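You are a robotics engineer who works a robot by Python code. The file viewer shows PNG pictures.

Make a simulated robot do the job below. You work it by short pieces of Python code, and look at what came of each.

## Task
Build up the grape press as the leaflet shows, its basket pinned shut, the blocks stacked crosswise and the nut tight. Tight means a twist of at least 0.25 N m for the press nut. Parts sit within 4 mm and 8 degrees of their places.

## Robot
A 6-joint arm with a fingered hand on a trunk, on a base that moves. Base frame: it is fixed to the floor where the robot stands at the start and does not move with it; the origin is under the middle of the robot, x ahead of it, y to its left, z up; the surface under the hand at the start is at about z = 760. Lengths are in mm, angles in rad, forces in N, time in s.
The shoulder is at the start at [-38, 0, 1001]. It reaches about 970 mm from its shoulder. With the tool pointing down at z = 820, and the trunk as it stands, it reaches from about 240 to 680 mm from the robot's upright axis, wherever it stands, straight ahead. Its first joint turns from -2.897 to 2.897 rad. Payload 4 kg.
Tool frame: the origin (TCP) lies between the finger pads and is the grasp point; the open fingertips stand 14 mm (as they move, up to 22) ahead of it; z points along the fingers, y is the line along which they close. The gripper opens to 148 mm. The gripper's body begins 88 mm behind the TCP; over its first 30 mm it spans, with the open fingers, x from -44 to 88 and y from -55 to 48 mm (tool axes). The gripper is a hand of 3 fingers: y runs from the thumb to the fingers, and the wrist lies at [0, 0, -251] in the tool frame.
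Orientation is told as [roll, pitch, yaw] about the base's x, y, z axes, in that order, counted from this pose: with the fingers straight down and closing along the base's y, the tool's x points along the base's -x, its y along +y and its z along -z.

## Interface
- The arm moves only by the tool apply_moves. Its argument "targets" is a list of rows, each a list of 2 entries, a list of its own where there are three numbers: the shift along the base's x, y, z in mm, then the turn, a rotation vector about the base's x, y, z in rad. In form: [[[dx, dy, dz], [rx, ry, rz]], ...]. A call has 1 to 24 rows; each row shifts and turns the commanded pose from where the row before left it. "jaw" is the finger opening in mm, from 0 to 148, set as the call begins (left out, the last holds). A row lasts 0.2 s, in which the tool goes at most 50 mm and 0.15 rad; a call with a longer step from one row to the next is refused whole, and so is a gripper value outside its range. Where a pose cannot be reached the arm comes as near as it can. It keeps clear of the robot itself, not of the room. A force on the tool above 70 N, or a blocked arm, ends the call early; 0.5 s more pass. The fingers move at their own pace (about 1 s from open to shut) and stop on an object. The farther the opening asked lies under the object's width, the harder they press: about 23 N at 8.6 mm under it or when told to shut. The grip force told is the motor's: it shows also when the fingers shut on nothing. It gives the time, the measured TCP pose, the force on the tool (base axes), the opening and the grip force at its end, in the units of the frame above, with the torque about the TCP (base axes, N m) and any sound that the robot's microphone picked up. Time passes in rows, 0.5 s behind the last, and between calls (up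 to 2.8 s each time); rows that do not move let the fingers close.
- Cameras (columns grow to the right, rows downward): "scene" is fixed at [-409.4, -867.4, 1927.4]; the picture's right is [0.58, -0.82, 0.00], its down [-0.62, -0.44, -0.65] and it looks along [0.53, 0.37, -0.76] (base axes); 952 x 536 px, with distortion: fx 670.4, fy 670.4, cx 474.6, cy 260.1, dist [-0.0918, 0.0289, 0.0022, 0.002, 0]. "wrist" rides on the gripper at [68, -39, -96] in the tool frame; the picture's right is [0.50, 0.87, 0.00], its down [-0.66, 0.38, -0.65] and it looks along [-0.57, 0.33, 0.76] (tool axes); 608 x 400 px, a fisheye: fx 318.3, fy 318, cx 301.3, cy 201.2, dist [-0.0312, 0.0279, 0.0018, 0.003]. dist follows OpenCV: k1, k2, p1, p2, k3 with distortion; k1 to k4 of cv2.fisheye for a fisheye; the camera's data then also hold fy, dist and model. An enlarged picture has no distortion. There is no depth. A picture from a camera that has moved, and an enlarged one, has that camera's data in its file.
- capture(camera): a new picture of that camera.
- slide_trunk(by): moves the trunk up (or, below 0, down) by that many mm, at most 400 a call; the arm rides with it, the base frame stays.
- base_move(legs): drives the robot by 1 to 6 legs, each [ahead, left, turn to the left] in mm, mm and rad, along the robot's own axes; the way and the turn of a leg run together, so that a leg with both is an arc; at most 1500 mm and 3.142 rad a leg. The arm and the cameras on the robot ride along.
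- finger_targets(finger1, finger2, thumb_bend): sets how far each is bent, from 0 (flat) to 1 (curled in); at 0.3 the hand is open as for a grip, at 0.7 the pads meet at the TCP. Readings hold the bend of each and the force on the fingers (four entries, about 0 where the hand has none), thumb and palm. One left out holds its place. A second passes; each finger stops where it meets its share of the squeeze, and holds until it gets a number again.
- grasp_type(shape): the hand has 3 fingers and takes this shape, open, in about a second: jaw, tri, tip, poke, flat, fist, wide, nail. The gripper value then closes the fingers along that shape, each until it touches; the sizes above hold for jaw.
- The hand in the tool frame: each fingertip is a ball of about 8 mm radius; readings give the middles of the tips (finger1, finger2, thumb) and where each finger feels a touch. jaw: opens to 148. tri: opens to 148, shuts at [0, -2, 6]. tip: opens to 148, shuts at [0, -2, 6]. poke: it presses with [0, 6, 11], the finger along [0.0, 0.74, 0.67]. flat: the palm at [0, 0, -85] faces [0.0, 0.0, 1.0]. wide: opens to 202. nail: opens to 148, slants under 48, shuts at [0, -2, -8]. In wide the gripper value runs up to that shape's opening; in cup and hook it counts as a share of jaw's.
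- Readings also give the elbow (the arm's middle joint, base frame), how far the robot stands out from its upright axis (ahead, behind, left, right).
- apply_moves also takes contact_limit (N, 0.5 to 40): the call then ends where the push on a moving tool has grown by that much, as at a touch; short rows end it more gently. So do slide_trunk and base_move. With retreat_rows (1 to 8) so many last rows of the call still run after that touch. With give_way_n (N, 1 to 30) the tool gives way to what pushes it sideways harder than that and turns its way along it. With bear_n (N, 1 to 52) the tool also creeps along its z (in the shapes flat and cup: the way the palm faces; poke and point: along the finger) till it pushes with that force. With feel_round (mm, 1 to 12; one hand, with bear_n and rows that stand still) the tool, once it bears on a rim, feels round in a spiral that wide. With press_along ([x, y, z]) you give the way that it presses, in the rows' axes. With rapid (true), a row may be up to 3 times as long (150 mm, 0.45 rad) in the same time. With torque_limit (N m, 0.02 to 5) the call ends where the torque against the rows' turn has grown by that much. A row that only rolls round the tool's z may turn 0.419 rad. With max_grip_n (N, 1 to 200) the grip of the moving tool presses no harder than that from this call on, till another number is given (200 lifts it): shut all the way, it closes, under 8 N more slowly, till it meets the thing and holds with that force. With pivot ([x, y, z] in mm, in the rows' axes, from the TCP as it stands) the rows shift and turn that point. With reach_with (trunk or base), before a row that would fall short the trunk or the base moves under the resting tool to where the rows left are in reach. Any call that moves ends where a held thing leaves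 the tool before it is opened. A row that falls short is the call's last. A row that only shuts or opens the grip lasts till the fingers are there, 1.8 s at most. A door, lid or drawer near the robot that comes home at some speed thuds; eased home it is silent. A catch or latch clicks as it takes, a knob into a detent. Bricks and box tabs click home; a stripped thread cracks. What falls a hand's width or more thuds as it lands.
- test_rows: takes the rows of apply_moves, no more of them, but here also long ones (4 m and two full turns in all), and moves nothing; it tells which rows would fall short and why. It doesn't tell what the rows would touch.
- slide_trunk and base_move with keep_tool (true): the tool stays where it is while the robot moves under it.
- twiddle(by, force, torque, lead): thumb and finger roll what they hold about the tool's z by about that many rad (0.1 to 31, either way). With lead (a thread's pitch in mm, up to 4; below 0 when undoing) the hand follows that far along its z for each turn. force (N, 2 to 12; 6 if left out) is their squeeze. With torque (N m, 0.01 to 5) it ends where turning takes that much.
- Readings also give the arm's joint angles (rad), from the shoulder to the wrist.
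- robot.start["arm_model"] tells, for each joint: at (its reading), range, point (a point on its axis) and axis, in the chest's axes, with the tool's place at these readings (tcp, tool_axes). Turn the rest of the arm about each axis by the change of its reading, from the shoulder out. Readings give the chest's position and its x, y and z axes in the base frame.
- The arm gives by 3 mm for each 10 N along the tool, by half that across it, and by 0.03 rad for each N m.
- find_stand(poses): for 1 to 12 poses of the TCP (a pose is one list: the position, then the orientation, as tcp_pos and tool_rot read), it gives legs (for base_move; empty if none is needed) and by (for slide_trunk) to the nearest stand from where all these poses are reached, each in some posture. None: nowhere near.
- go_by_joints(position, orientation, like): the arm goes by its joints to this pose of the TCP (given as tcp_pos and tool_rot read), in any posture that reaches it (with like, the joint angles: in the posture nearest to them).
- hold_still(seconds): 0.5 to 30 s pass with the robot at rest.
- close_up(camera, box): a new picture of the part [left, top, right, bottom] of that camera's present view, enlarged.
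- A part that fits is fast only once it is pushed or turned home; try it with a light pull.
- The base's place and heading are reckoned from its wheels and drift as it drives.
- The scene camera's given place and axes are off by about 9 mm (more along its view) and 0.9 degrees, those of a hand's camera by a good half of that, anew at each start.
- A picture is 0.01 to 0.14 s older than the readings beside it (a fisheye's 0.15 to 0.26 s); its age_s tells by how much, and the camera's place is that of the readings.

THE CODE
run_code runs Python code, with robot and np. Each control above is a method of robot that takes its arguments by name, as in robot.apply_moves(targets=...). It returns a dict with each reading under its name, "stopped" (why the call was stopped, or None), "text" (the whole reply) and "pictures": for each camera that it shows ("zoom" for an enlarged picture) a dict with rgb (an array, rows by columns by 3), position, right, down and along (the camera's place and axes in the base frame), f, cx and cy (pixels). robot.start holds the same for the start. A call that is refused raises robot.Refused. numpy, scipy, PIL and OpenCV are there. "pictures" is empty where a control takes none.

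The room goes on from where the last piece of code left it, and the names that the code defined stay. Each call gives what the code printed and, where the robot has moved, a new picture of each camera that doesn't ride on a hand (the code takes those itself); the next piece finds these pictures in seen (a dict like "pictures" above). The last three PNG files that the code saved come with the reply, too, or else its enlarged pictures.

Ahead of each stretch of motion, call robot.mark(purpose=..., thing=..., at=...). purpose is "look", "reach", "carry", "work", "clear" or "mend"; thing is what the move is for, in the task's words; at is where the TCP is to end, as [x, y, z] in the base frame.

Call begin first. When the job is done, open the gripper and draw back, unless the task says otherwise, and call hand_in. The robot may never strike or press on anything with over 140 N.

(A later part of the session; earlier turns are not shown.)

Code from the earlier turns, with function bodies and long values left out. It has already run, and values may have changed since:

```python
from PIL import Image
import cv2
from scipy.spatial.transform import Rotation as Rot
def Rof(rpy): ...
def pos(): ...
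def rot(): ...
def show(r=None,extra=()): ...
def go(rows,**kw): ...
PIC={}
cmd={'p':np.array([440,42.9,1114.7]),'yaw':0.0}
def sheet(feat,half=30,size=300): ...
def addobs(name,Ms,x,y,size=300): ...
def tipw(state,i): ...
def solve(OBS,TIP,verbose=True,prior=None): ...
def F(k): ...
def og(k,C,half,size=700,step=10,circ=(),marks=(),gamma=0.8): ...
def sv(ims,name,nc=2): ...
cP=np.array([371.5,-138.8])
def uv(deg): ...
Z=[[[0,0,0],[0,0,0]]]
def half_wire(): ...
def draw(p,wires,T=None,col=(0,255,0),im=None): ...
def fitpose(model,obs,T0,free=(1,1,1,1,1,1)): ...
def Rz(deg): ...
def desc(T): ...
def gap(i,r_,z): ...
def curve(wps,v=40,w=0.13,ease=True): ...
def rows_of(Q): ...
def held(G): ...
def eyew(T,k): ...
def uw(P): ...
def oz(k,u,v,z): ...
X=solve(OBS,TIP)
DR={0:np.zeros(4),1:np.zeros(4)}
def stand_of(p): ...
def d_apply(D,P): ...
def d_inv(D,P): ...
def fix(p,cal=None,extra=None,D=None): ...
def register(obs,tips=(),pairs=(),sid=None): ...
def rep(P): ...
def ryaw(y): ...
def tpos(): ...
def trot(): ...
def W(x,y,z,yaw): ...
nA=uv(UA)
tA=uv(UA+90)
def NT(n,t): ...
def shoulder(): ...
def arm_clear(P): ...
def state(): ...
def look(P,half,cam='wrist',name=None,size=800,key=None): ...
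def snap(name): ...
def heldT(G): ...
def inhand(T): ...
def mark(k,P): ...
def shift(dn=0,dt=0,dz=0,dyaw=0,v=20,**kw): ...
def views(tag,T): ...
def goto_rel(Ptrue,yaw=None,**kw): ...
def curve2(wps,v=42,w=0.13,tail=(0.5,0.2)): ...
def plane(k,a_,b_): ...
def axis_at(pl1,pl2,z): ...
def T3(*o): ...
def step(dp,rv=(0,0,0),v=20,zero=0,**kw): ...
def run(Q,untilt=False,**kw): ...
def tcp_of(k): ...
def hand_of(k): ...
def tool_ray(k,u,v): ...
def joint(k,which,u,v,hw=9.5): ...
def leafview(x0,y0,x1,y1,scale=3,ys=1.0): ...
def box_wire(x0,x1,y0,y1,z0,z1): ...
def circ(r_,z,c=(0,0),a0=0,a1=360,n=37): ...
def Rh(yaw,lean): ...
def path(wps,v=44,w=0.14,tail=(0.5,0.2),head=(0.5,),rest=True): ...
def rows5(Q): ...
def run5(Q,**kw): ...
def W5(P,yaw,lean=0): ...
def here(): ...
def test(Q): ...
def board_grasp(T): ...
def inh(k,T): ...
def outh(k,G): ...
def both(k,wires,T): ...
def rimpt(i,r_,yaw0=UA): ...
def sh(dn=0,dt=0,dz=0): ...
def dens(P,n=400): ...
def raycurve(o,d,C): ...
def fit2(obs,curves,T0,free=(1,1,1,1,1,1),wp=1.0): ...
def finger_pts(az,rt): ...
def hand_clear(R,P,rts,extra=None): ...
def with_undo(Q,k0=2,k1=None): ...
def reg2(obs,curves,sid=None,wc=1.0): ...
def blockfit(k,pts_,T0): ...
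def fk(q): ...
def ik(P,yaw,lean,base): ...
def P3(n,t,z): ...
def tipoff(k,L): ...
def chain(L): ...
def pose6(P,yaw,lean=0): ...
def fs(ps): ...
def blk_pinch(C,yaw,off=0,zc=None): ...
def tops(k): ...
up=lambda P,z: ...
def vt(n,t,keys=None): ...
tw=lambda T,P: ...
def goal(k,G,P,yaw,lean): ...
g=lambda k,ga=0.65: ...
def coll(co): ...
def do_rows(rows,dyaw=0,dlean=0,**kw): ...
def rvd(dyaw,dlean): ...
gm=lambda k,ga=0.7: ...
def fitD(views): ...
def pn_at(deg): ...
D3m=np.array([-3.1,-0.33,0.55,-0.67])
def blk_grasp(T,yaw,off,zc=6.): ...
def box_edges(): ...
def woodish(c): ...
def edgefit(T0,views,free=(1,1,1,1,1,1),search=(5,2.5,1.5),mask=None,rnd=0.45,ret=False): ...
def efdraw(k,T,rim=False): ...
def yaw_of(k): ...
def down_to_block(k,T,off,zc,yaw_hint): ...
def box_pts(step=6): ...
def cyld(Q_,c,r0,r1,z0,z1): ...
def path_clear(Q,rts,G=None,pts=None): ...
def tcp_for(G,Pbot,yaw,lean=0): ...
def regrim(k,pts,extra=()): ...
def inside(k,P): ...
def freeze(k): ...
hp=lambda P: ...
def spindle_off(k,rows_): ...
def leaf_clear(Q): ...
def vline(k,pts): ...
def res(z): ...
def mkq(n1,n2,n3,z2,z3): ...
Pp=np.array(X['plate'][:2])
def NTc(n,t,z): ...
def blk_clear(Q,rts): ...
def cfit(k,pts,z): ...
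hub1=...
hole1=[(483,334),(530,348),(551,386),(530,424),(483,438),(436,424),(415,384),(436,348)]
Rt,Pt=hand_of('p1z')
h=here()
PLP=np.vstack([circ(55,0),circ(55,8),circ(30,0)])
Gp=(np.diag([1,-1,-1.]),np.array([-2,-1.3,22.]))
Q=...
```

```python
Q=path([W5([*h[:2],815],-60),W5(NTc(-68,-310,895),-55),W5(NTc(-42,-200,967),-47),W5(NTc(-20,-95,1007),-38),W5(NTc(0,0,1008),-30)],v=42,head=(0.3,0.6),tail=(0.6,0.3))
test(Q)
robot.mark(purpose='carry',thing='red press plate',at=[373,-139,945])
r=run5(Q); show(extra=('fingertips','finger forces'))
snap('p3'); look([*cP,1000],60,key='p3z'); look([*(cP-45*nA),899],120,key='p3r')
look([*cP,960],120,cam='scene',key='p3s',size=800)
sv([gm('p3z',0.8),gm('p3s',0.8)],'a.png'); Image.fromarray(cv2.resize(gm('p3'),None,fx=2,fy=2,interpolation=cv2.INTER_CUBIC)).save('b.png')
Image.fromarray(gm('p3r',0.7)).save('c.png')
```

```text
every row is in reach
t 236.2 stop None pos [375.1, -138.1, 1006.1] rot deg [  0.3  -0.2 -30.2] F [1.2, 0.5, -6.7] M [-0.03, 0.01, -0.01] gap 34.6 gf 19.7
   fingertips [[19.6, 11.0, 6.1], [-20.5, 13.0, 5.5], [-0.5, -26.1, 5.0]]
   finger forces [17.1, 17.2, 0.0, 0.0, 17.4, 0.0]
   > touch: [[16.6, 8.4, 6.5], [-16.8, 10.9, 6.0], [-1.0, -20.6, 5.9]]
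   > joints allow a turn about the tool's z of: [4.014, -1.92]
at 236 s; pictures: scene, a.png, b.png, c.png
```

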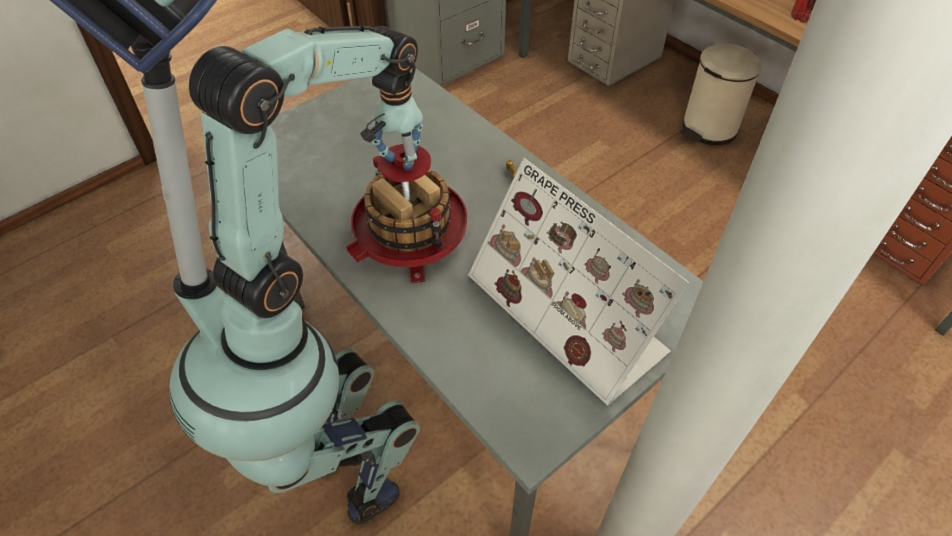

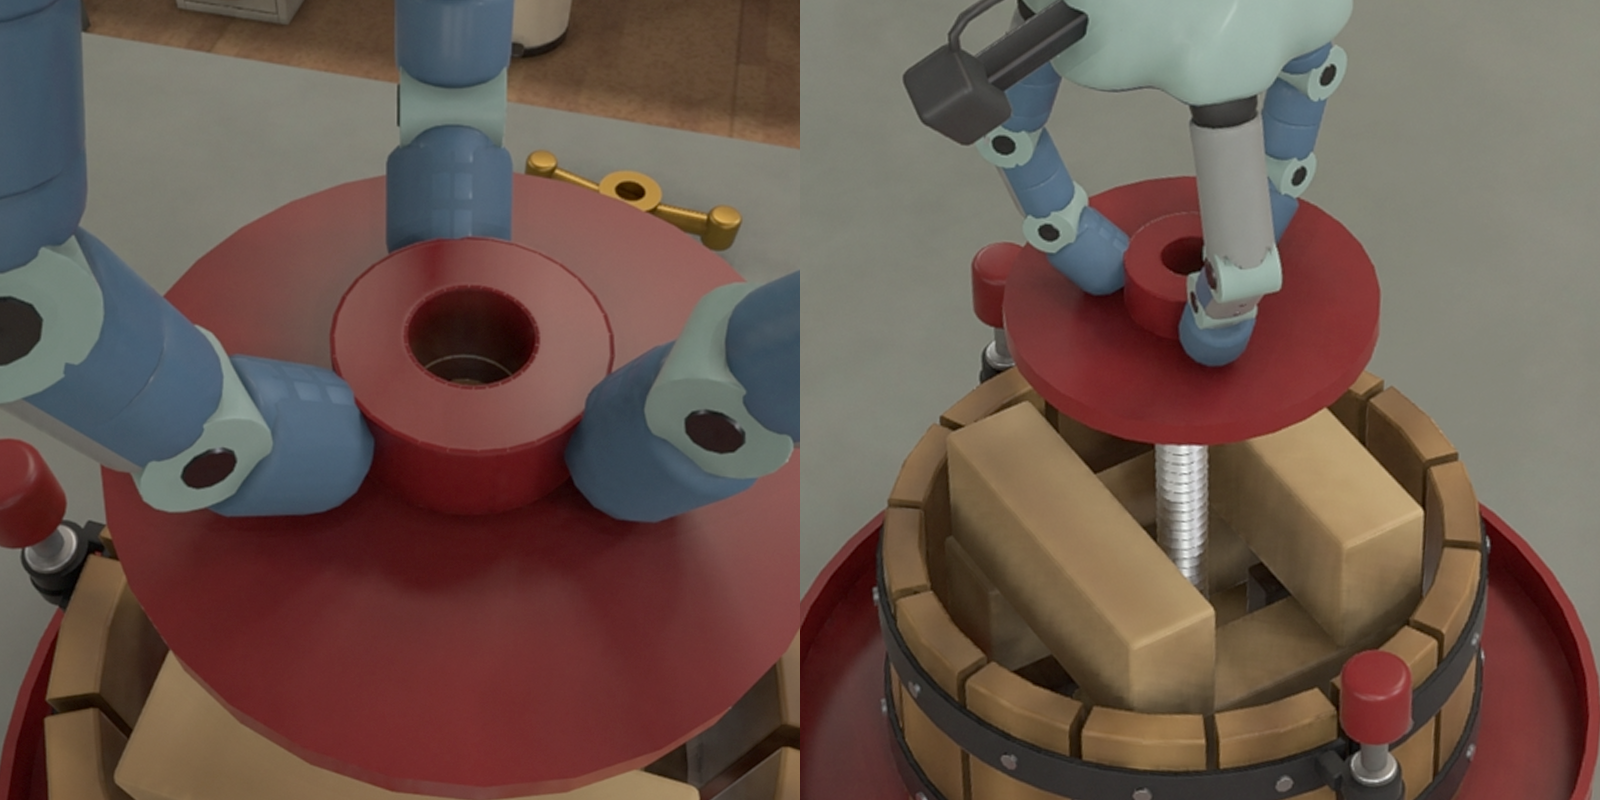

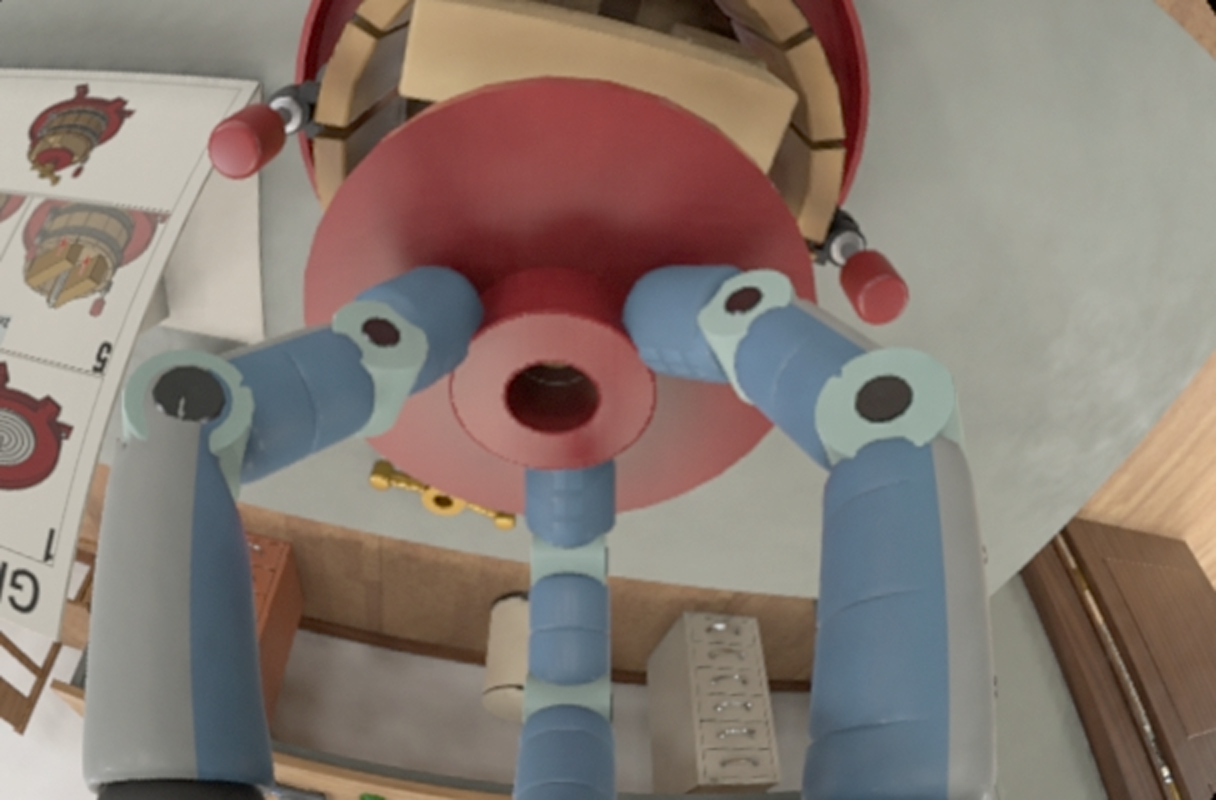

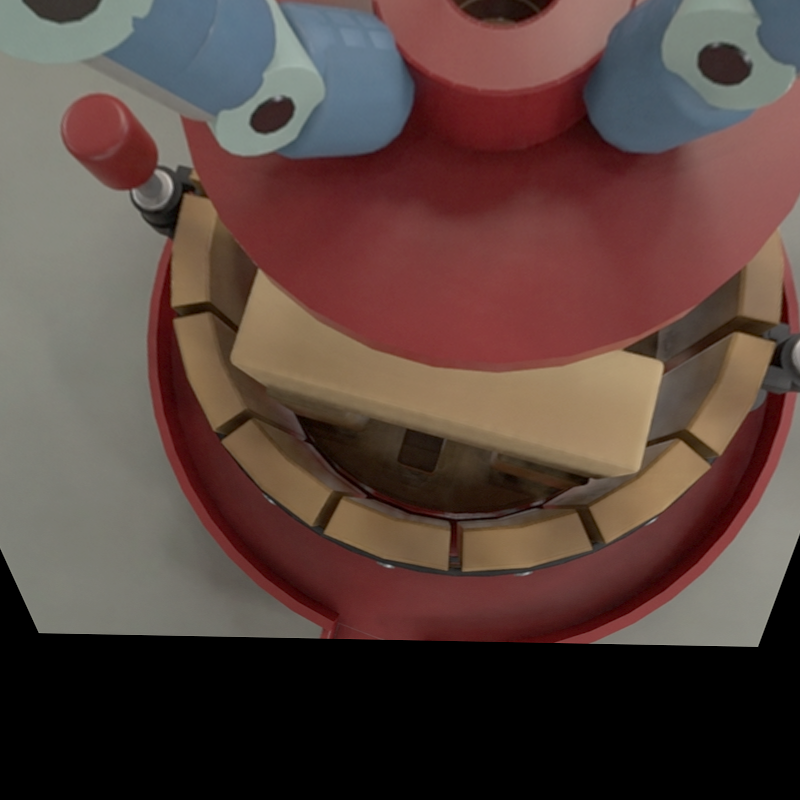

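```python
regrim('p3r',[(210,307),(249,414),(335,494),(456,521),(584,509),(682,433),(735,326)])
freeze('p3r')
hub3=[(470,237),(545,252),(597,293),(614,345),(600,393),(545,440),(472,454),(400,438),(348,393),(331,340),(348,290),(400,251)]
hole3=[(472,284),(518,298),(541,336),(520,375),(472,389),(425,374),(404,335),(426,297)]
rim3=[(330,194),(230,243),(165,302),(103,480),(130,590),(240,730),(350,770),(480,787),(620,768),(720,716),(600,190),(700,240)]
Rt,Pt=hand_of('p3z')
T0=(np.eye(3),Pt+[0,0,-22])
Tp=fit2([],[(circ(19.8,24),'p3z',hub3),(circ(9.4,24),'p3z',hole3),(circ(55,8),'p3z',rim3)],T0,free=(1,1,0,1,1,1)); desc(Tp)
Gp=inh('p3z',Tp); print('in hand',Gp[1].round(1))
Tw=outh('p3r',Gp); desc(Tw); print('offset from spindle n,t',((Tw[1][:2]-cP)@nA).round(1),((Tw[1][:2]-cP)@tA).round(1), 'hand',hand_of('p3r')[1])
PW=[circ(19.8,24),circ(9.4,24),circ(55,8),circ(55,0),circ(19.8,8)]
SW=[np.array([[*(cP+8*uv(a_)),z] for z in (880,970)]) for a_ in (133,-47)]
im=draw(PIC['p3s'],SW,None,(255,255,0),im=draw(PIC['p3s'],PW,Tw))
sv([draw(PIC['p3z'],PW,Tp),im],'a.png')
```

```text
drift [-2.09 -0.41  1.81 -0.6 ] pts [0.3 0.4 0.6 1.9 1.1 0.1 0.4] curves []
pts [] curves [ 0.2  0.   0.1  0.4  0.4  0.1  0.1  0.1  0.5  0.5  0.3  0.3 -0.1 -0.2 -0.2 -0.1 -0.1 -0.   0.2  0.   0.1  0.1 -0.1  0.  -0.1 -1.3 -0.2  0.4  0.1  0.4 -0.5
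  0.1]
  at [ 373.4 -141.   986.1] ZYX deg [-0.01  0.57 -1.23]
in hand [ 0.6 -2.2 23. ]
  at [ 373.4 -141.   986.1] ZYX deg [-0.01  0.57 -1.23]
offset from spindle n,t 2.4 -1.7 hand [ 374.91639101 -139.53735804 1009.15354224]
at 236 s; pictures: a.png
```

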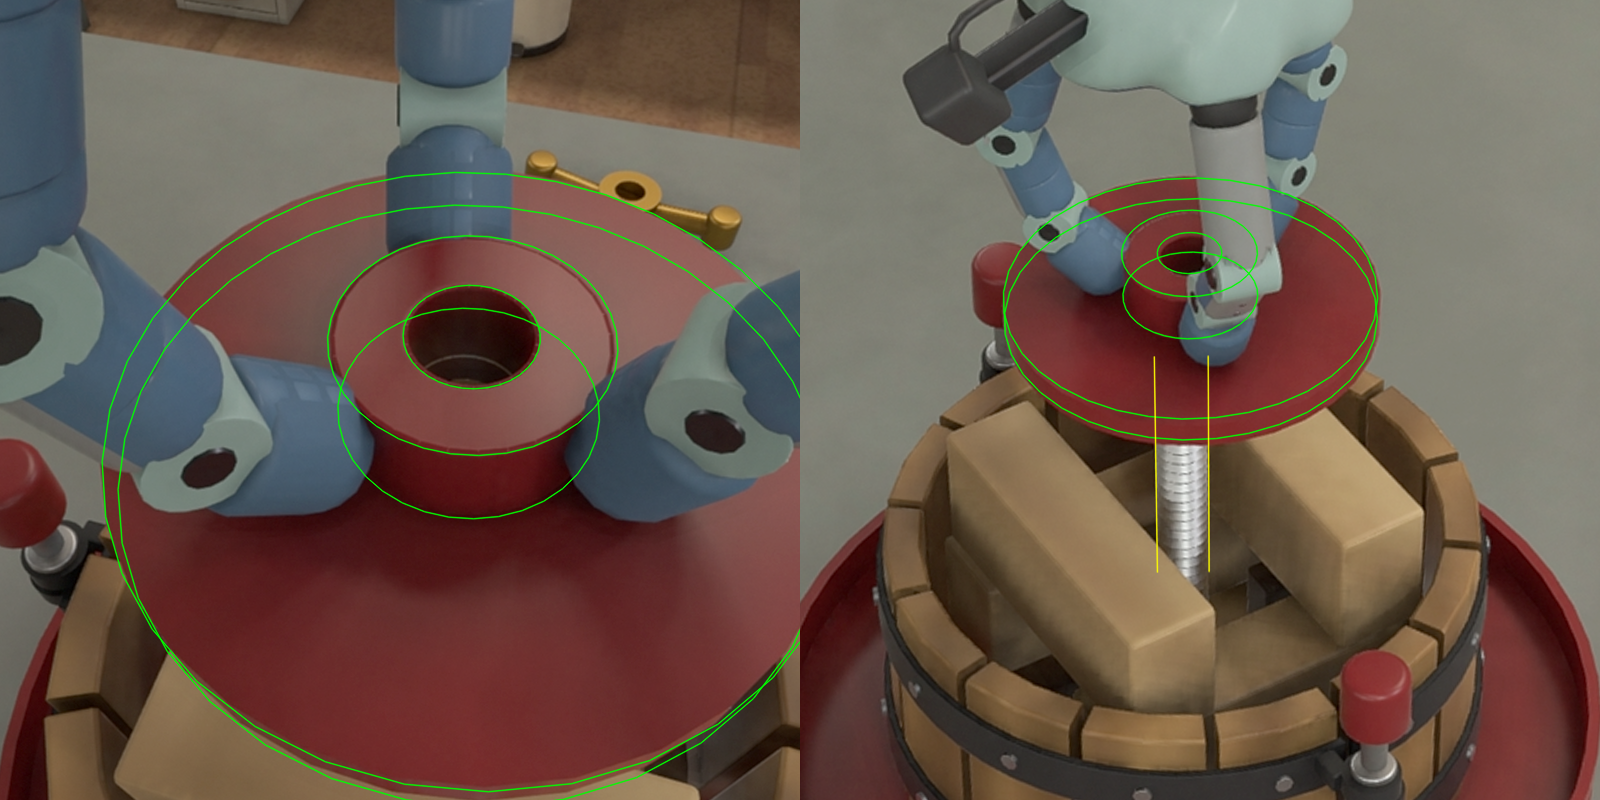

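```python
d=Rz(-DR[3][3])@np.array([*(cP-Tw[1][:2]),0]); print(d)
rows=[[(d+[0,0,-5]).tolist(),[0,0,0]]]+[[[0,0,-5],[0,0,0]]]*11+[[[0,0,-3],[0,0,0]]]*2
robot.mark(purpose='carry',thing='red press plate',at=[373,-136,944])
r=do_rows(rows,contact_limit=6); show(extra=('fingertips','finger forces'))
snap('p4'); look([*cP,945],70,key='p4z')
look([*cP,930],120,cam='scene',key='p4s',size=800)
sv([gm('p4z',0.8),gm('p4s',0.8)],'a.png')
```

```text
[-1.88028878  2.22980803  0.        ]
t 237.9 stop stopped in row 6: the force on the tool changed by as much as was asked; the commanded pose now lies on the row's line, as far along as the tool got pos [372.0, -136.2, 987.8] rot deg [  0.2  -0.1 -30.1] F [-3.0, -1.5, -8.2] M [-0.03, 0.06, 0.0] gap 35.7 gf 19.9
   fingertips [[20.2, 9.7, 6.4], [-21.2, 12.4, 5.6], [-0.5, -26.1, 5.0]]
   finger forces [17.4, 16.5, 0.1, 0.0, 19.0, 0.1]
   > touch: [[16.2, 8.8, 5.8], [-17.8, 10.5, 6.5], [-1.0, -21.6, 5.1]]
   > joints allow a turn about the tool's z of: [4.014, -1.92]
   > stopped in row 6: the force on the tool changed by as much as was asked; the commanded pose now lies on the row's line, as far along as the tool got
at 238 s; pictures: scene, a.png
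```

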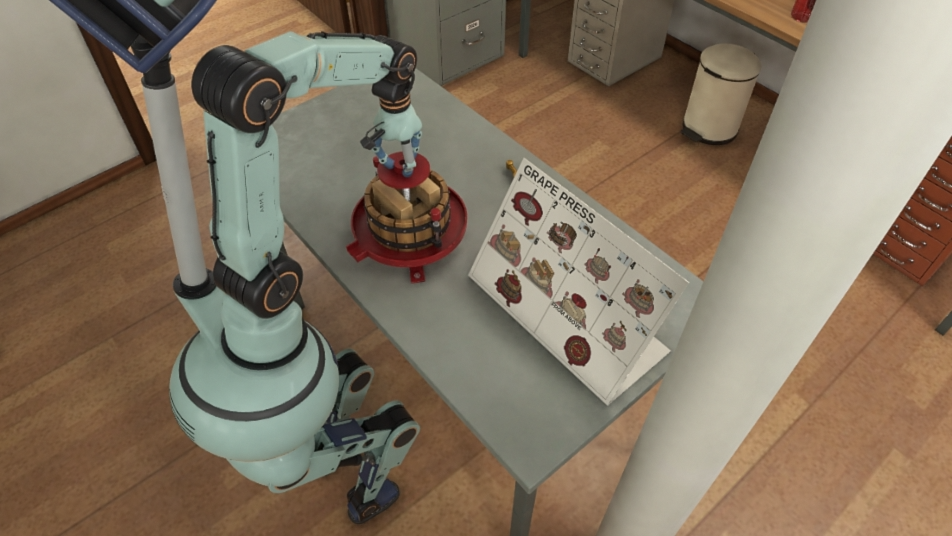

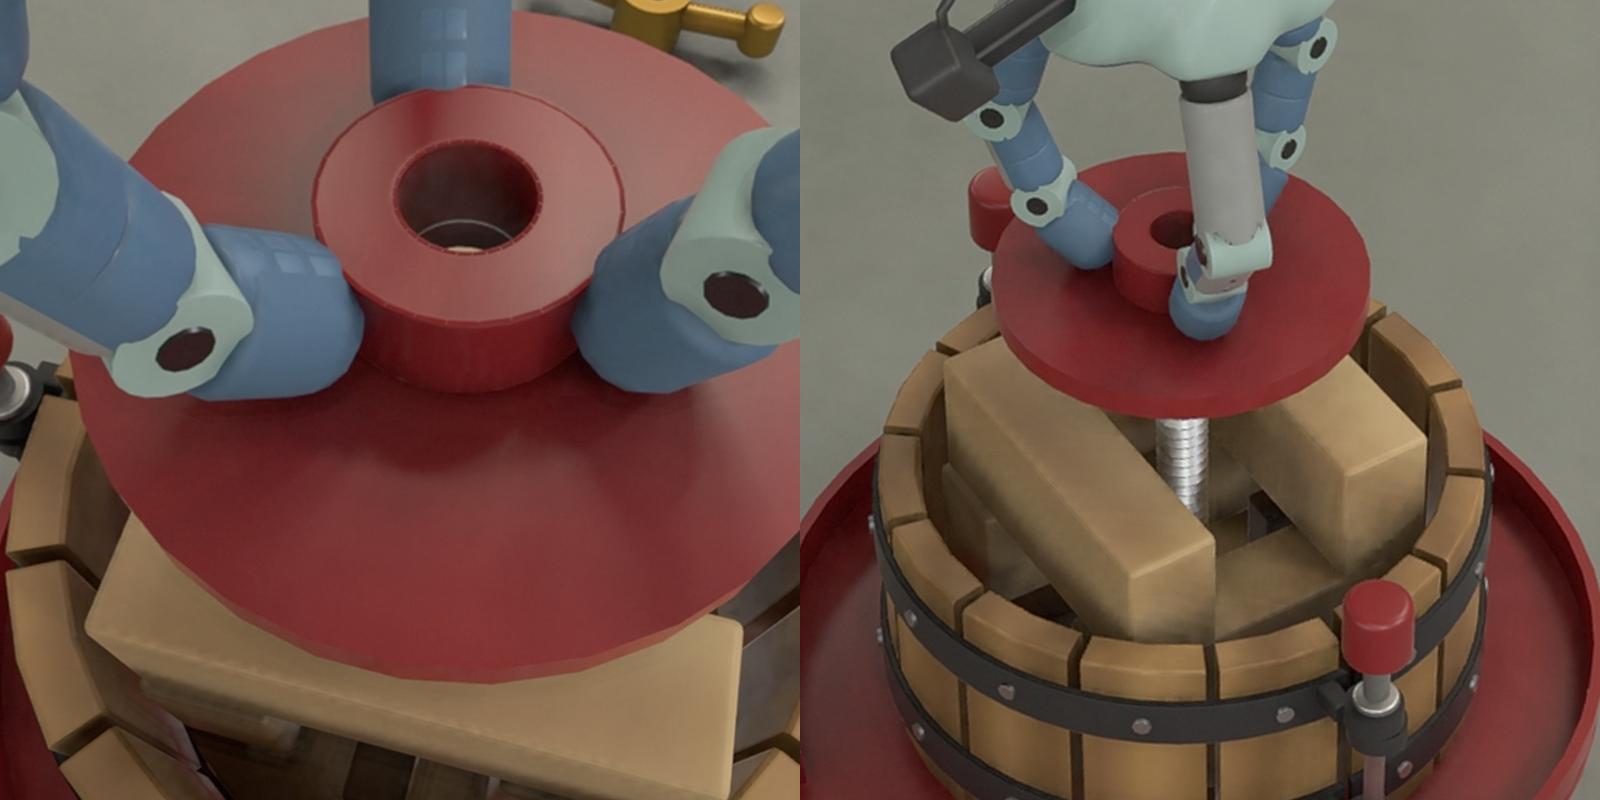

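```python
rows=[[[-1.3,-0.7,-2],[0,0,0]]]+[[[0,0,-5],[0,0,0]]]*8+[[[0,0,-3],[0,0,0]]]*2
r=do_rows(rows,contact_limit=8); show(extra=('fingertips','finger forces'))
snap('p5'); look([*cP,945],70,key='p5z')
look([*cP,930],120,cam='scene',key='p5s',size=800)
sv([gm('p5z',0.8),gm('p5s',0.8)],'a.png')
```

```text
t 240.8 stop stopped in row 11: the force on the tool changed by as much as was asked; the commanded pose now lies on the row's line, as far along as the tool got pos [372.4, -138.1, 946.7] rot deg [  0.4  -0.3 -30.1] F [-0.5, 0.6, -4.3] M [0.0, -0.09, 0.01] gap 35.9 gf 20.3
   fingertips [[18.9, 10.8, 6.0], [-21.2, 12.4, 5.6], [-0.5, -26.1, 5.0]]
   finger forces [17.8, 19.1, 0.0, 0.0, 17.4, 0.0]
   > touch: [[14.4, 8.7, 4.7], [-16.8, 9.6, 5.7], [-1.2, -20.9, 5.1]]
   > joints allow a turn about the tool's z of: [4.014, -1.92]
   > stopped in row 11: the force on the tool changed by as much as was asked; the commanded pose now lies on the row's line, as far along as the tool got
at 241 s; pictures: scene, a.png
```

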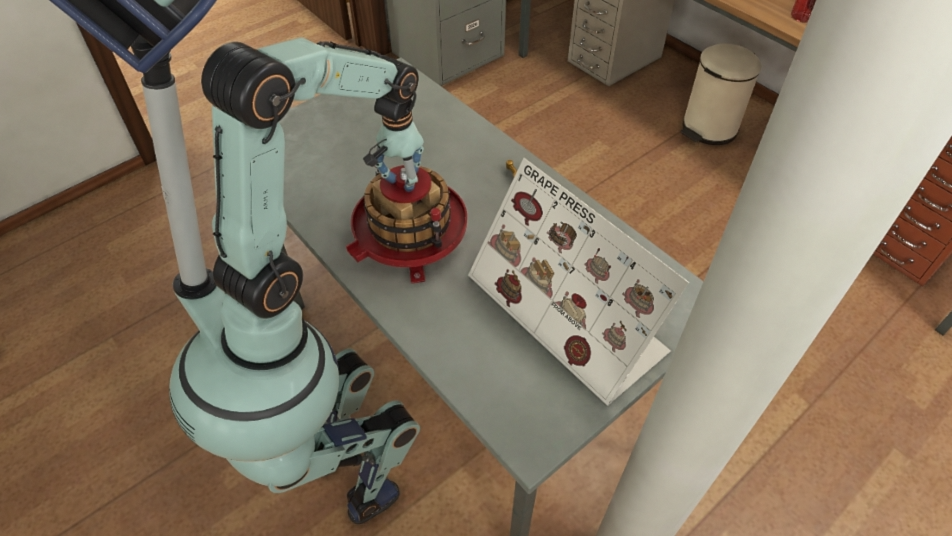

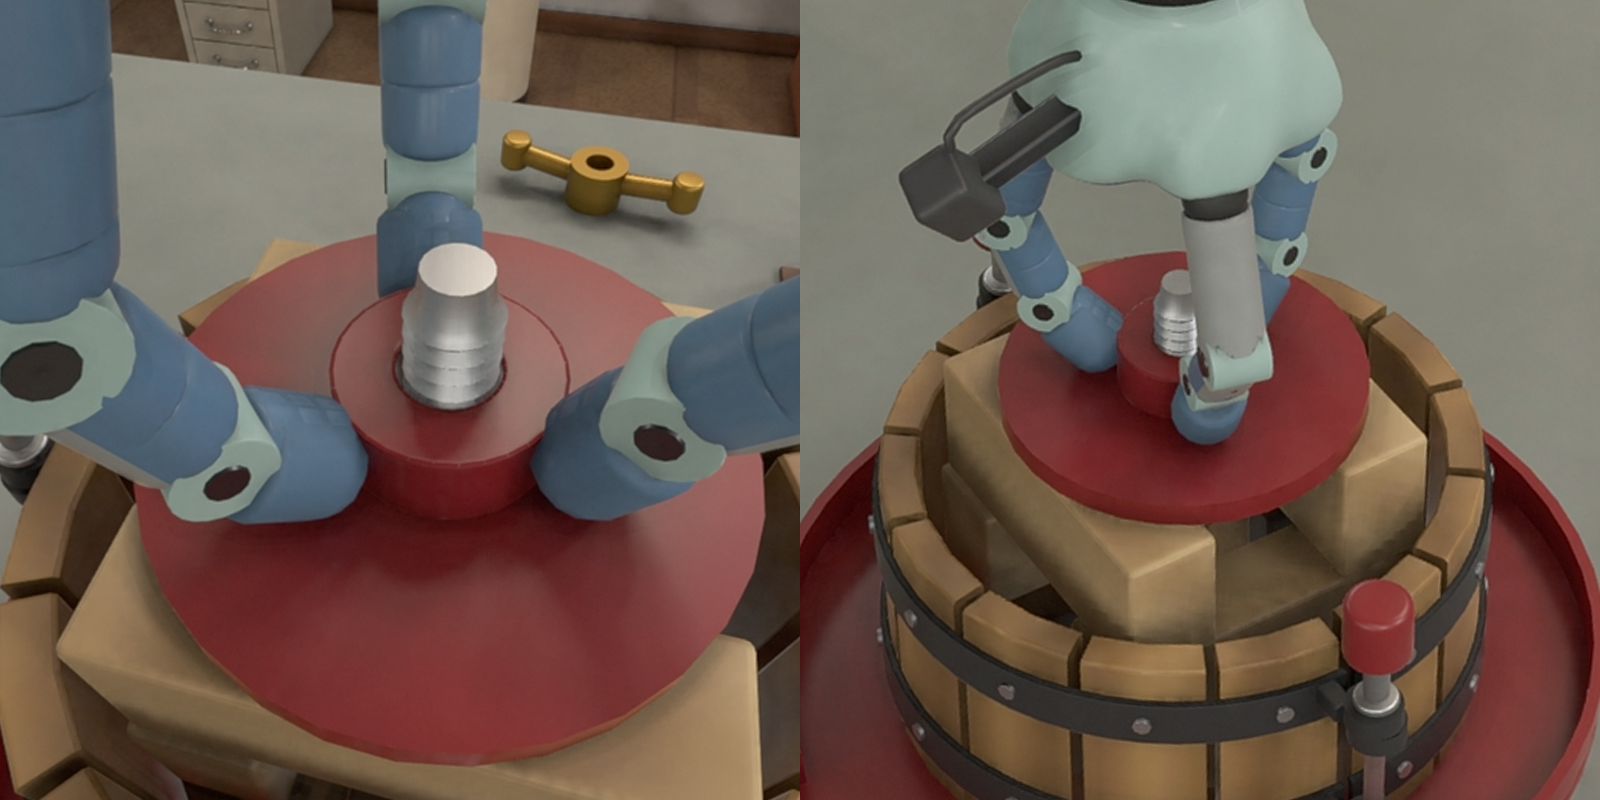

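```python
DR[3]=D3m.copy()
top=[(457,242),(485,250),(497,269),(485,288),(457,296),(430,288),(418,269),(430,250)]
Rt,Pt=hand_of('p5z'); print('hand pic',Pt.round(1),'reading',tpos().round(1),'cmd',here().round(1))
for z in (968,970,972): print(z,cfit('p5z',top,z))
hub5=[(450,286),(520,303),(558,337),(571,375),(556,417),(510,452),(450,464),(390,452),(345,417),(330,374),(344,335),(385,301)]
for z in (946,948,950): print(z,cfit('p5z',hub5,z))
Pn=np.array([*X['nut'][:2],778])
look(Pn,70,key='n0z')
Image.fromarray(gm('n0z',0.8)).save('a.png')
for k in PIC:
    pass
print([k for k in PIC])
```

```text
hand pic [ 371.1 -137.4  948.1] reading [ 371.2 -138.1  947.2] cmd [ 368.8 -138.8  948.6]
968 (array([ 371.9 , -138.99,    5.68]), np.float64(0.14))
970 (array([ 369.66, -138.72,    5.52]), np.float64(0.14))
972 (array([ 367.42, -138.45,    5.36]), np.float64(0.14))
946 (array([ 372.21, -138.97,   19.76]), np.float64(0.5))
948 (array([ 370.49, -138.77,   19.34]), np.float64(0.49))
950 (array([ 368.78, -138.56,   18.91]), np.float64(0.48))
['W0', 'W1', 'W1a', 'W1b', 'W1press', 'W1B', 'W1mid', 'W1eye', 'W1nut', 'W1disc', 'S1hand', 'W2', 'W2press', 'W2mid', 'S2hand', 'W2B', 'W2eyeR', 'W2eyeL', 'W2nut', 'W2disc', 'W2b1', 'W2far', 'W3', 'S3hand', 'W3A', 'W3eyeR', 'W3eyeL', 'W3press', 'W3b1', 'W3b2', 'W0a', 'W0b', 'SA', 'SP', 'Sps', 'S0hand', 'W4', 'S4', 'W5', 'S5', 'W5eye', 'S5p', 'S6', 'W6eye', 'W6', 'S7', 'W7eye', 'W7', 'S8', 'W8eye', 'W8', 'S9', 'W9eye', 'W9', 'SB', 'Sleaf', 'S0', 'S10', 'W10', 'W10f', 'W10pins', 'W10plate', 'W10b4', 'W10leaf', 'Splate', 'Sb4', 'Sb3', 'Sb1', 'W10bd2', 'Sbd1', 'Sbd2', 'W11f', 'W11plate', 'W11b4', 'S11hand', 'W11br', 'W11tr', 'Sbr', 'Str', 'W12f', 'W12', 'S12', 'W13f', 'W14f', 'W14', 'S14', 'W15f', 'W15', 'S15', 'W15nut', 'W15screw', 'W15disc', 'W15pin',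 'W15b', 'W16f', 'W16', 'S16', 'W16b', 'S16e', 'tmp', 'W16disc', 'W17f', 'W17', 'S17', 'W17b', 'S17e', 'W18f', 'W18', 'S18', 'W18b', 'S18e', 'W19f', 'W19', 'S19', 'W19b', 'S19e', 'W19l', 'W20f', 'W20', 'S20', 'S20l', 'S20r', 'W20nut', 'W20p2', 'W20p1', 'W20t', 'W21', 'W22', 'W23', 'W24f', 'W24', 'S24', 'W24b', 'S24b', 'W25', 'S25', 'S26', 'W26', 'S27', 'W28', 'W29f', 'W29', 'S29', 'W29b', 'W29e', 'W30', 'W30b', 'W30e', 'W31', 'W32', 'W33f', 'W33', 'W34f', 'W34', 'W35f', 'W35', 'W36', 'W37f', 'W37', 'S37', 'W38f', 'W38', 'S38', 'W39f', 'W39', 'S39', 'W39b', 'S39b', 'W40f', 'W40', 'W40b', 'S40', 'W41f', 'W41', 'S41', 'W42f', 'W42', 'S42', 'W43f', 'W43', 'S43', 'W44f', 'S44hand', 'W45f', 'W46f', 'W46', 'S46', 'W46g', 'W46b', 'W47f', 'W47', 'S47', 'W48f', 'W48', 'S48', 'W49f', 'W49', 'S49', 'W50', 'W50n', 'W50p', 'S50', 'W51f', 'W51', 'S51', 'W52f', 'W52', 'S52', 'W53f', 'W53', 'S53', 'S53z', 'W53z', 'W54f', 'W54', 'S54', 'W55f', 'W55', 'S55', 'W56f', 'W56', 'S56', 'W57f', 'W57', 'S57', 'W58f', 'W58', 'S58', 'W50x', 'W57x', 'W59f', 'W59', 'S59', 'W60f', 'W60', 'S60', 'W61f', 'W61', 'S61', 'W62f', 'W62', 'S62', 'W63f', 'W63', 'S63', 'W64', 'W65', 'S65', 'W66f', 'W66', 'S66', 'W67f', 'W67', 'S67', 'W68', 'S68', 'W69', 'S69', 'W70f', 'W70', 'S70', 'W71', 'W72', 'W73f', 'W73', 'S73', 'W74f', 'W74', 'S74', 'W75', 'S75', 'W76', 'W77', 'S77', 'W78', 'S78', 'W79', 'S79', 'W80f', 'W80', 'W81', 'W82', 'W83f', 'W83', 'S83', 'W83z', 'W84f', 'W84', 'S84', 'W85', 'S85', 'Sfull', 'W86f', 'W86', 'S86', 'W87', 'W88', 'W89f', 'W89', 'S89', 'W90f', 'W90', 'S90', 'S91', 'c0', 'c0s', 'c1s', 'p0', 'p0z', 'c2s', 'p1', 'p1z', 'p1s', 'p2', 'p2z', 'p3', 'p3z', 'p3r', 'p3s', 'p4', 'p4z', 'p4s', 'p5', 'p5z', 'p5s', 'n0z']
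at 241 s; pictures: a.png
```

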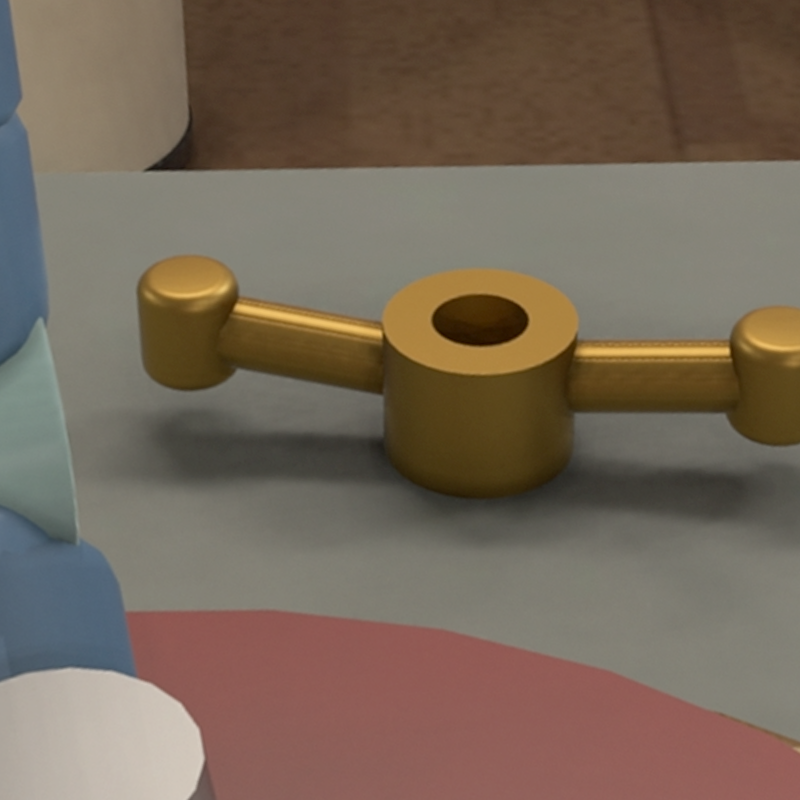

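```python
SPr=np.array([373.3,-139.7,966.6])  # spindle top in reckoned hand coordinates
cmd['p']=pos().copy(); cmd['yaw']=-29.6
nt=[(480,268),(545,280),(579,322),(545,363),(480,376),(415,362),(382,320),(415,280)]
for z in (784,786,788): print(z,cfit('n0z',nt,z))
kL=oz('n0z',188,279,789.5); kR=oz('n0z',781,329,789.5); print(kL,kR,np.linalg.norm(kL-kR),np.degrees(np.arctan2(*(kL-kR)[1::-1])),(kL+kR)/2)
Pn=np.array(X['nut'][:2])
h=here()
Q=path([W5([*h[:2],992],-28),W5([h[0]+60,h[1]-20,1000],-8),W5([560,-210,940],33),W5([*Pn,840],63.7)],head=(0.3,0.6))
print(len(Q)); test(np.vstack([Q,[W5([*Pn,782],63.7)]])); path_clear(Q,(41,41,41)); leaf_clear(Q); print(Q.round(0))
for z in (840,782):
    q,m,e=ik([*Pn,z],63.7,0,(50,-113,-15.2)); print(q.round(2),m.round(2),round(e,4))
```

```text
784 (array([ 669.35, -254.7 ,   17.33]), np.float64(0.24))
786 (array([ 666.39, -253.72,   17.2 ]), np.float64(0.24))
788 (array([ 663.44, -252.73,   17.06]), np.float64(0.24))
[ 688.91791311 -207.38268232  789.5       ] [ 643.4553411  -299.62986495  789.5       ] 102.84156822791614 63.76434266134122 [ 666.1866271  -253.50627364  789.5       ]
17
every row is in reach
{'f2-sp': 24, 'th-sp': 24, 'f1-sp': 17}
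leaflet 62
[[ 372. -138.  947.  -30.    0.]
 [ 372. -138.  960.  -29.    0.]
 [ 372. -138.  986.  -28.    0.]
 [ 389. -143.  997.  -20.    0.]
 [ 416. -152.  999.  -13.    0.]
 [ 441. -160.  999.   -5.    0.]
 [ 465. -169.  994.    3.    0.]
 [ 490. -179.  983.   11.    0.]
 [ 515. -189.  969.   19.    0.]
 [ 540. -199.  953.   27.    0.]
 [ 567. -210.  936.   35.    0.]
 [ 594. -220.  916.   43.    0.]
 [ 621. -230.  890.   51.    0.]
 [ 650. -241.  861.   59.    0.]
 [ 664. -246.  846.   63.    0.]
 [ 670. -248.  839.   64.    0.]
 [ 670. -248.  839.   64.    0.]]
[-0.07  0.93  0.65 -0.01  1.36 -2.88] [2.8  1.12 0.61 2.85 0.65 0.12] 0.0
[-0.07  0.99  0.71 -0.01  1.25 -2.88] [2.8  1.07 0.67 2.85 0.76 0.12] 0.0
at 241 s; pictures: scene
```

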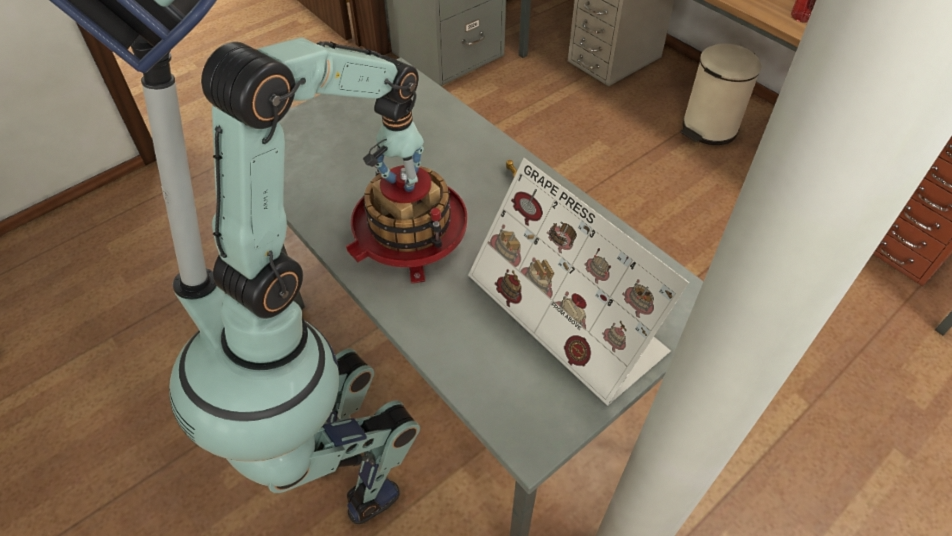

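```python
robot.mark(purpose='clear',thing='red press plate',at=[372,-138,990])
r=go([[[0,0,-0.8],[0,0,0]]]+Z*2,jaw=66); show(extra=('fingertips','finger forces'))
cmd['p']=cmd['p']+[0,0,-0.8]
ff=max(r['finger forces']) if 'finger forces' in r else 0
if ff<1 and r['finger_gap']>45:
    h=here()
    Q=path([W5([*h[:2],992],-28),W5([h[0]+60,h[1]-20,1000],-8),W5([560,-210,940],33),W5([666.6,-253,840],63.7)],head=(0.3,0.6))
    robot.mark(purpose='reach',thing='press nut',at=[float(x) for x in Q[-1,:3].round()])
    r=run5(Q); show(extra=('fingertips','joint angles'))
    snap('n1'); look(Pn.tolist()+[780],75,key='n1z')
    look([*cP,930],120,cam='scene',key='n1s',size=800)
    sv([gm('n1z',0.8),gm('n1s',0.8)],'a.png')
```

```text
t 242.7 stop None pos [372.1, -137.8, 946.2] rot deg [  0.3  -0.3 -30. ] F [0.7, -0.3, 4.2] M [0.08, 0.02, -0.04] gap 65.0 gf 0.0
   fingertips [[33.8, 20.6, 6.4], [-34.9, 20.3, 5.4], [0.2, -41.8, 6.6]]
   finger forces [2.6, 0.9, 0.1, 0.1, 0.1, 0.0]
   > mean force: [0.29, -0.14, 1.11]
   > touch: [[35.0, 18.0, 14.9], [-36.2, 18.4, 14.8], -]
   > joints allow a turn about the tool's z of: [4.014, -1.92]
at 243 s; pictures: scene
```

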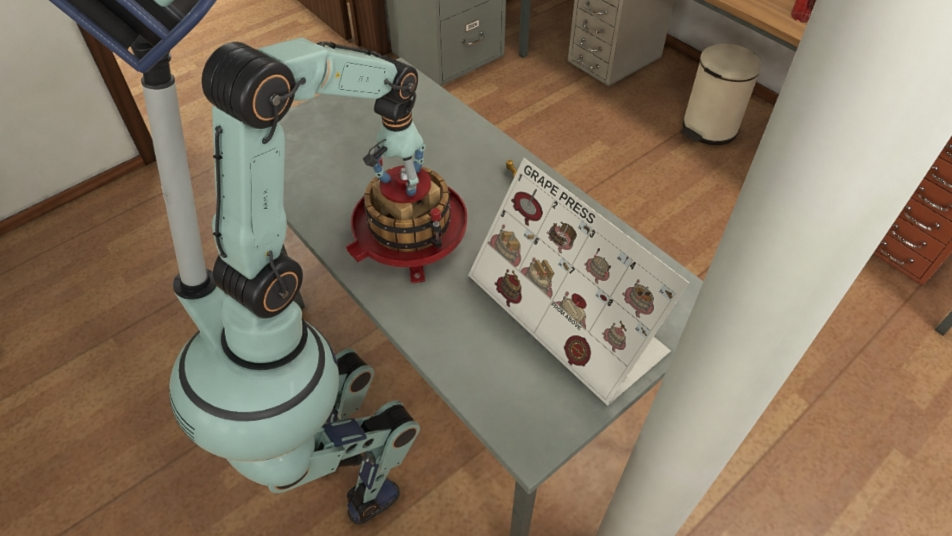

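```python
h=here()
Q=path([W5([*h[:2],992],-28),W5([h[0]+60,h[1]-20,1000],-8),W5([560,-210,940],33),W5([666.6,-253,840],63.7)],head=(0.3,0.6))
Q[1,3]=Q[0,3]
robot.mark(purpose='reach',thing='press nut',at=[float(x) for x in Q[-1,:3].round()])
r=run5(Q); show(extra=('fingertips','joint angles'))
snap('n1'); look(Pn.tolist()+[780],75,key='n1z')
look([*cP,930],120,cam='scene',key='n1s',size=800)
sv([gm('n1z',0.8),gm('n1s',0.8)],'a.png')
```

```text
t 246.8 stop None pos [670.8, -248.0, 839.1] rot deg [ 0.3 -0.1 63.9] F [-0.6, -0.1, 0.6] M [0.0, 0.02, 0.01] gap 65.9 gf 0.1
   fingertips [[36.2, 21.6, 6.0], [-35.7, 21.0, 5.8], [-0.5, -41.5, 5.5]]
   joint angles [-0.08, 0.946, 0.0, 0.627, -0.012, 1.377, -2.866]
   > joints allow a turn about the tool's z of: [5.76, 0.0]
at 247 s; pictures: scene, a.png
```

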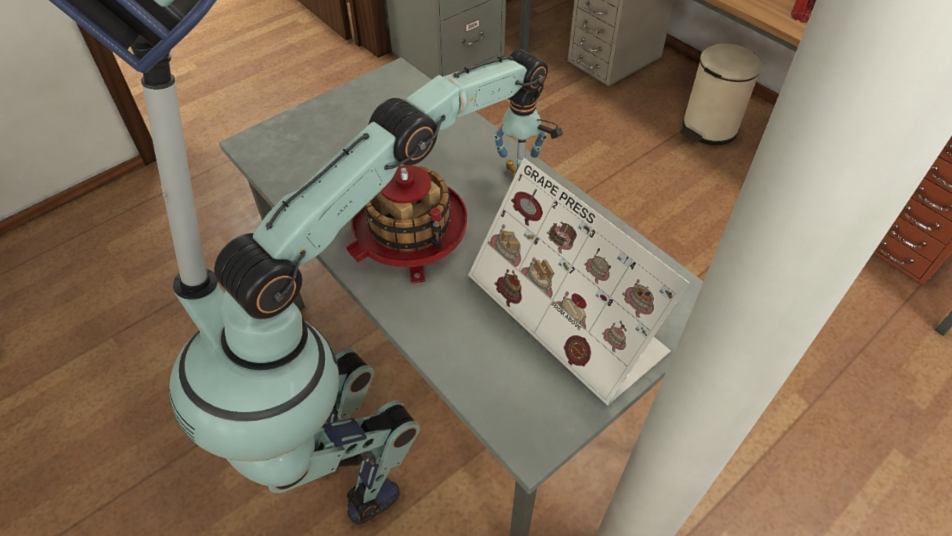

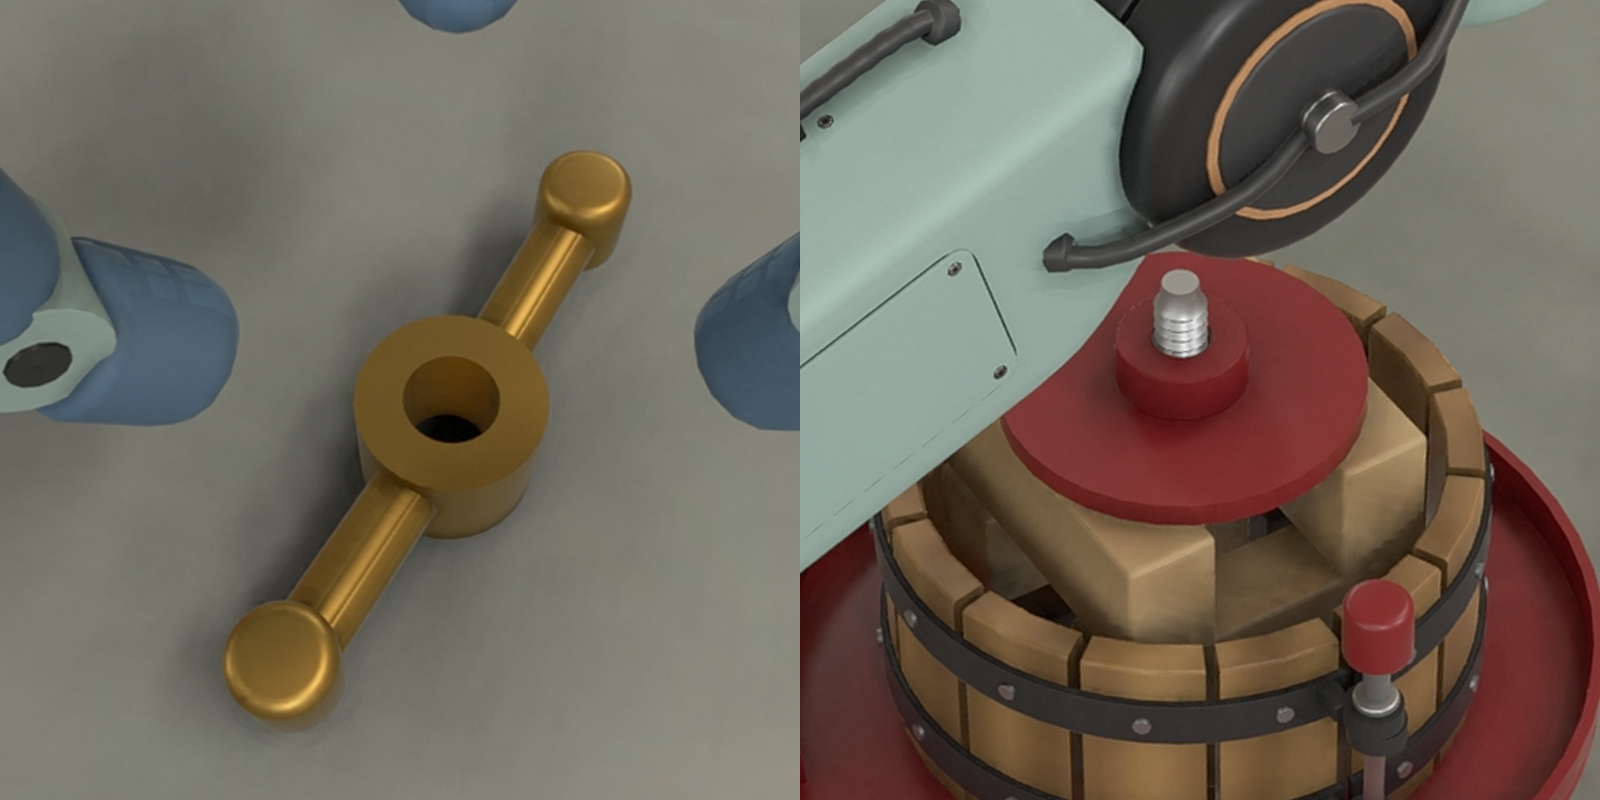

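```python
nt1=[(451,315),(520,340),(549,402),(520,464),(451,489),(383,464),(354,402),(383,340)]
nh1=[(451,356),(485,369),(500,400),(485,431),(451,443),(417,431),(403,400),(417,369)]
Rt,Pt=hand_of('n1z'); print('hand',Pt.round(1),tpos().round(1),here().round(1),yaw_of(Rt) if 0 else Rot.from_matrix(Rt@Rof([0,0,0]).T).as_euler('xyz',degrees=True).round(2))
for z in (782,784,786,788): print(z,cfit('n1z',nt1,z),cfit('n1z',nh1,z))
for z in (786,788,790):
    kL=oz('n1z',584,185,z); kR=oz('n1z',281,656,z); print(z,np.linalg.norm(kL-kR).round(1),np.degrees(np.arctan2(*(kL-kR)[1::-1])).round(1),((kL+kR)/2).round(1))
print([(z,oz('n1z',448,539,z).round(1)) for z in (758,760,762)])
print(T3(('n0z',480,320),('n1z',451,400)))
```

```text
hand [ 668.1 -251.3  841.4] [ 668.3 -251.5  839.6] [ 666.6 -253.   840. ] [ 0.35 -0.13 63.19]
782 (array([ 668.12, -254.74,   17.41]), np.float64(0.19)) (array([ 668.1 , -254.89,    8.68]), np.float64(0.15))
784 (array([ 668.09, -255.74,   17.18]), np.float64(0.18)) (array([ 668.07, -255.89,    8.57]), np.float64(0.15))
786 (array([ 668.06, -256.74,   16.95]), np.float64(0.18)) (array([ 668.04, -256.89,    8.45]), np.float64(0.15))
788 (array([ 668.03, -257.74,   16.71]), np.float64(0.18)) (array([ 668.01, -257.89,    8.34]), np.float64(0.14))
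786 105.8 63.4 [ 667.9 -255.5  786. ]
788 104.3 63.4 [ 667.9 -256.6  788. ]
790 102.9 63.4 [ 667.9 -257.6  790. ]
[(758, array([ 669.4, -273.2,  758. ])), (760, array([ 669.4, -273.8,  760. ])), (762, array([ 669.3, -274.5,  762. ]))]
(array([ 668.52267037, -255.20330494,  783.887505  ]), [0.9, 0.9])
at 247 s; pictures: none, as the robot has not moved
```

```python
d=Rz(-DR[3][3])@np.array([0,-5.0,0]); 
rows=[[(d*a_+[0,0,-58.5*f]).tolist(),[0,0,0]] for a_,f in ((0.6,0.28),(0.4,0.34),(0,0.25),(0,0.13))]+Z
robot.mark(purpose='reach',thing='press nut',at=[671,-253,781])
r=do_rows(rows); show(extra=('fingertips','finger forces'))
snap('n2'); look(Pn.tolist()+[780],60,key='n2z')
Image.fromarray(gm('n2z',0.8)).save('a.png')
```

```text
t 248.1 stop None pos [669.4, -252.8, 780.5] rot deg [ 0.3 -0.1 63.9] F [0.5, 0.2, -1.2] M [-0.01, 0.01, 0.03] gap 65.9 gf 0.1
   fingertips [[36.2, 21.6, 6.0], [-35.7, 21.0, 5.8], [-0.5, -41.5, 5.5]]
   finger forces [0.0, 0.0, 0.0, 0.1, 0.0, 0.0]
   > joints allow a turn about the tool's z of: [5.76, 0.0]
at 248 s; pictures: scene, a.png
```

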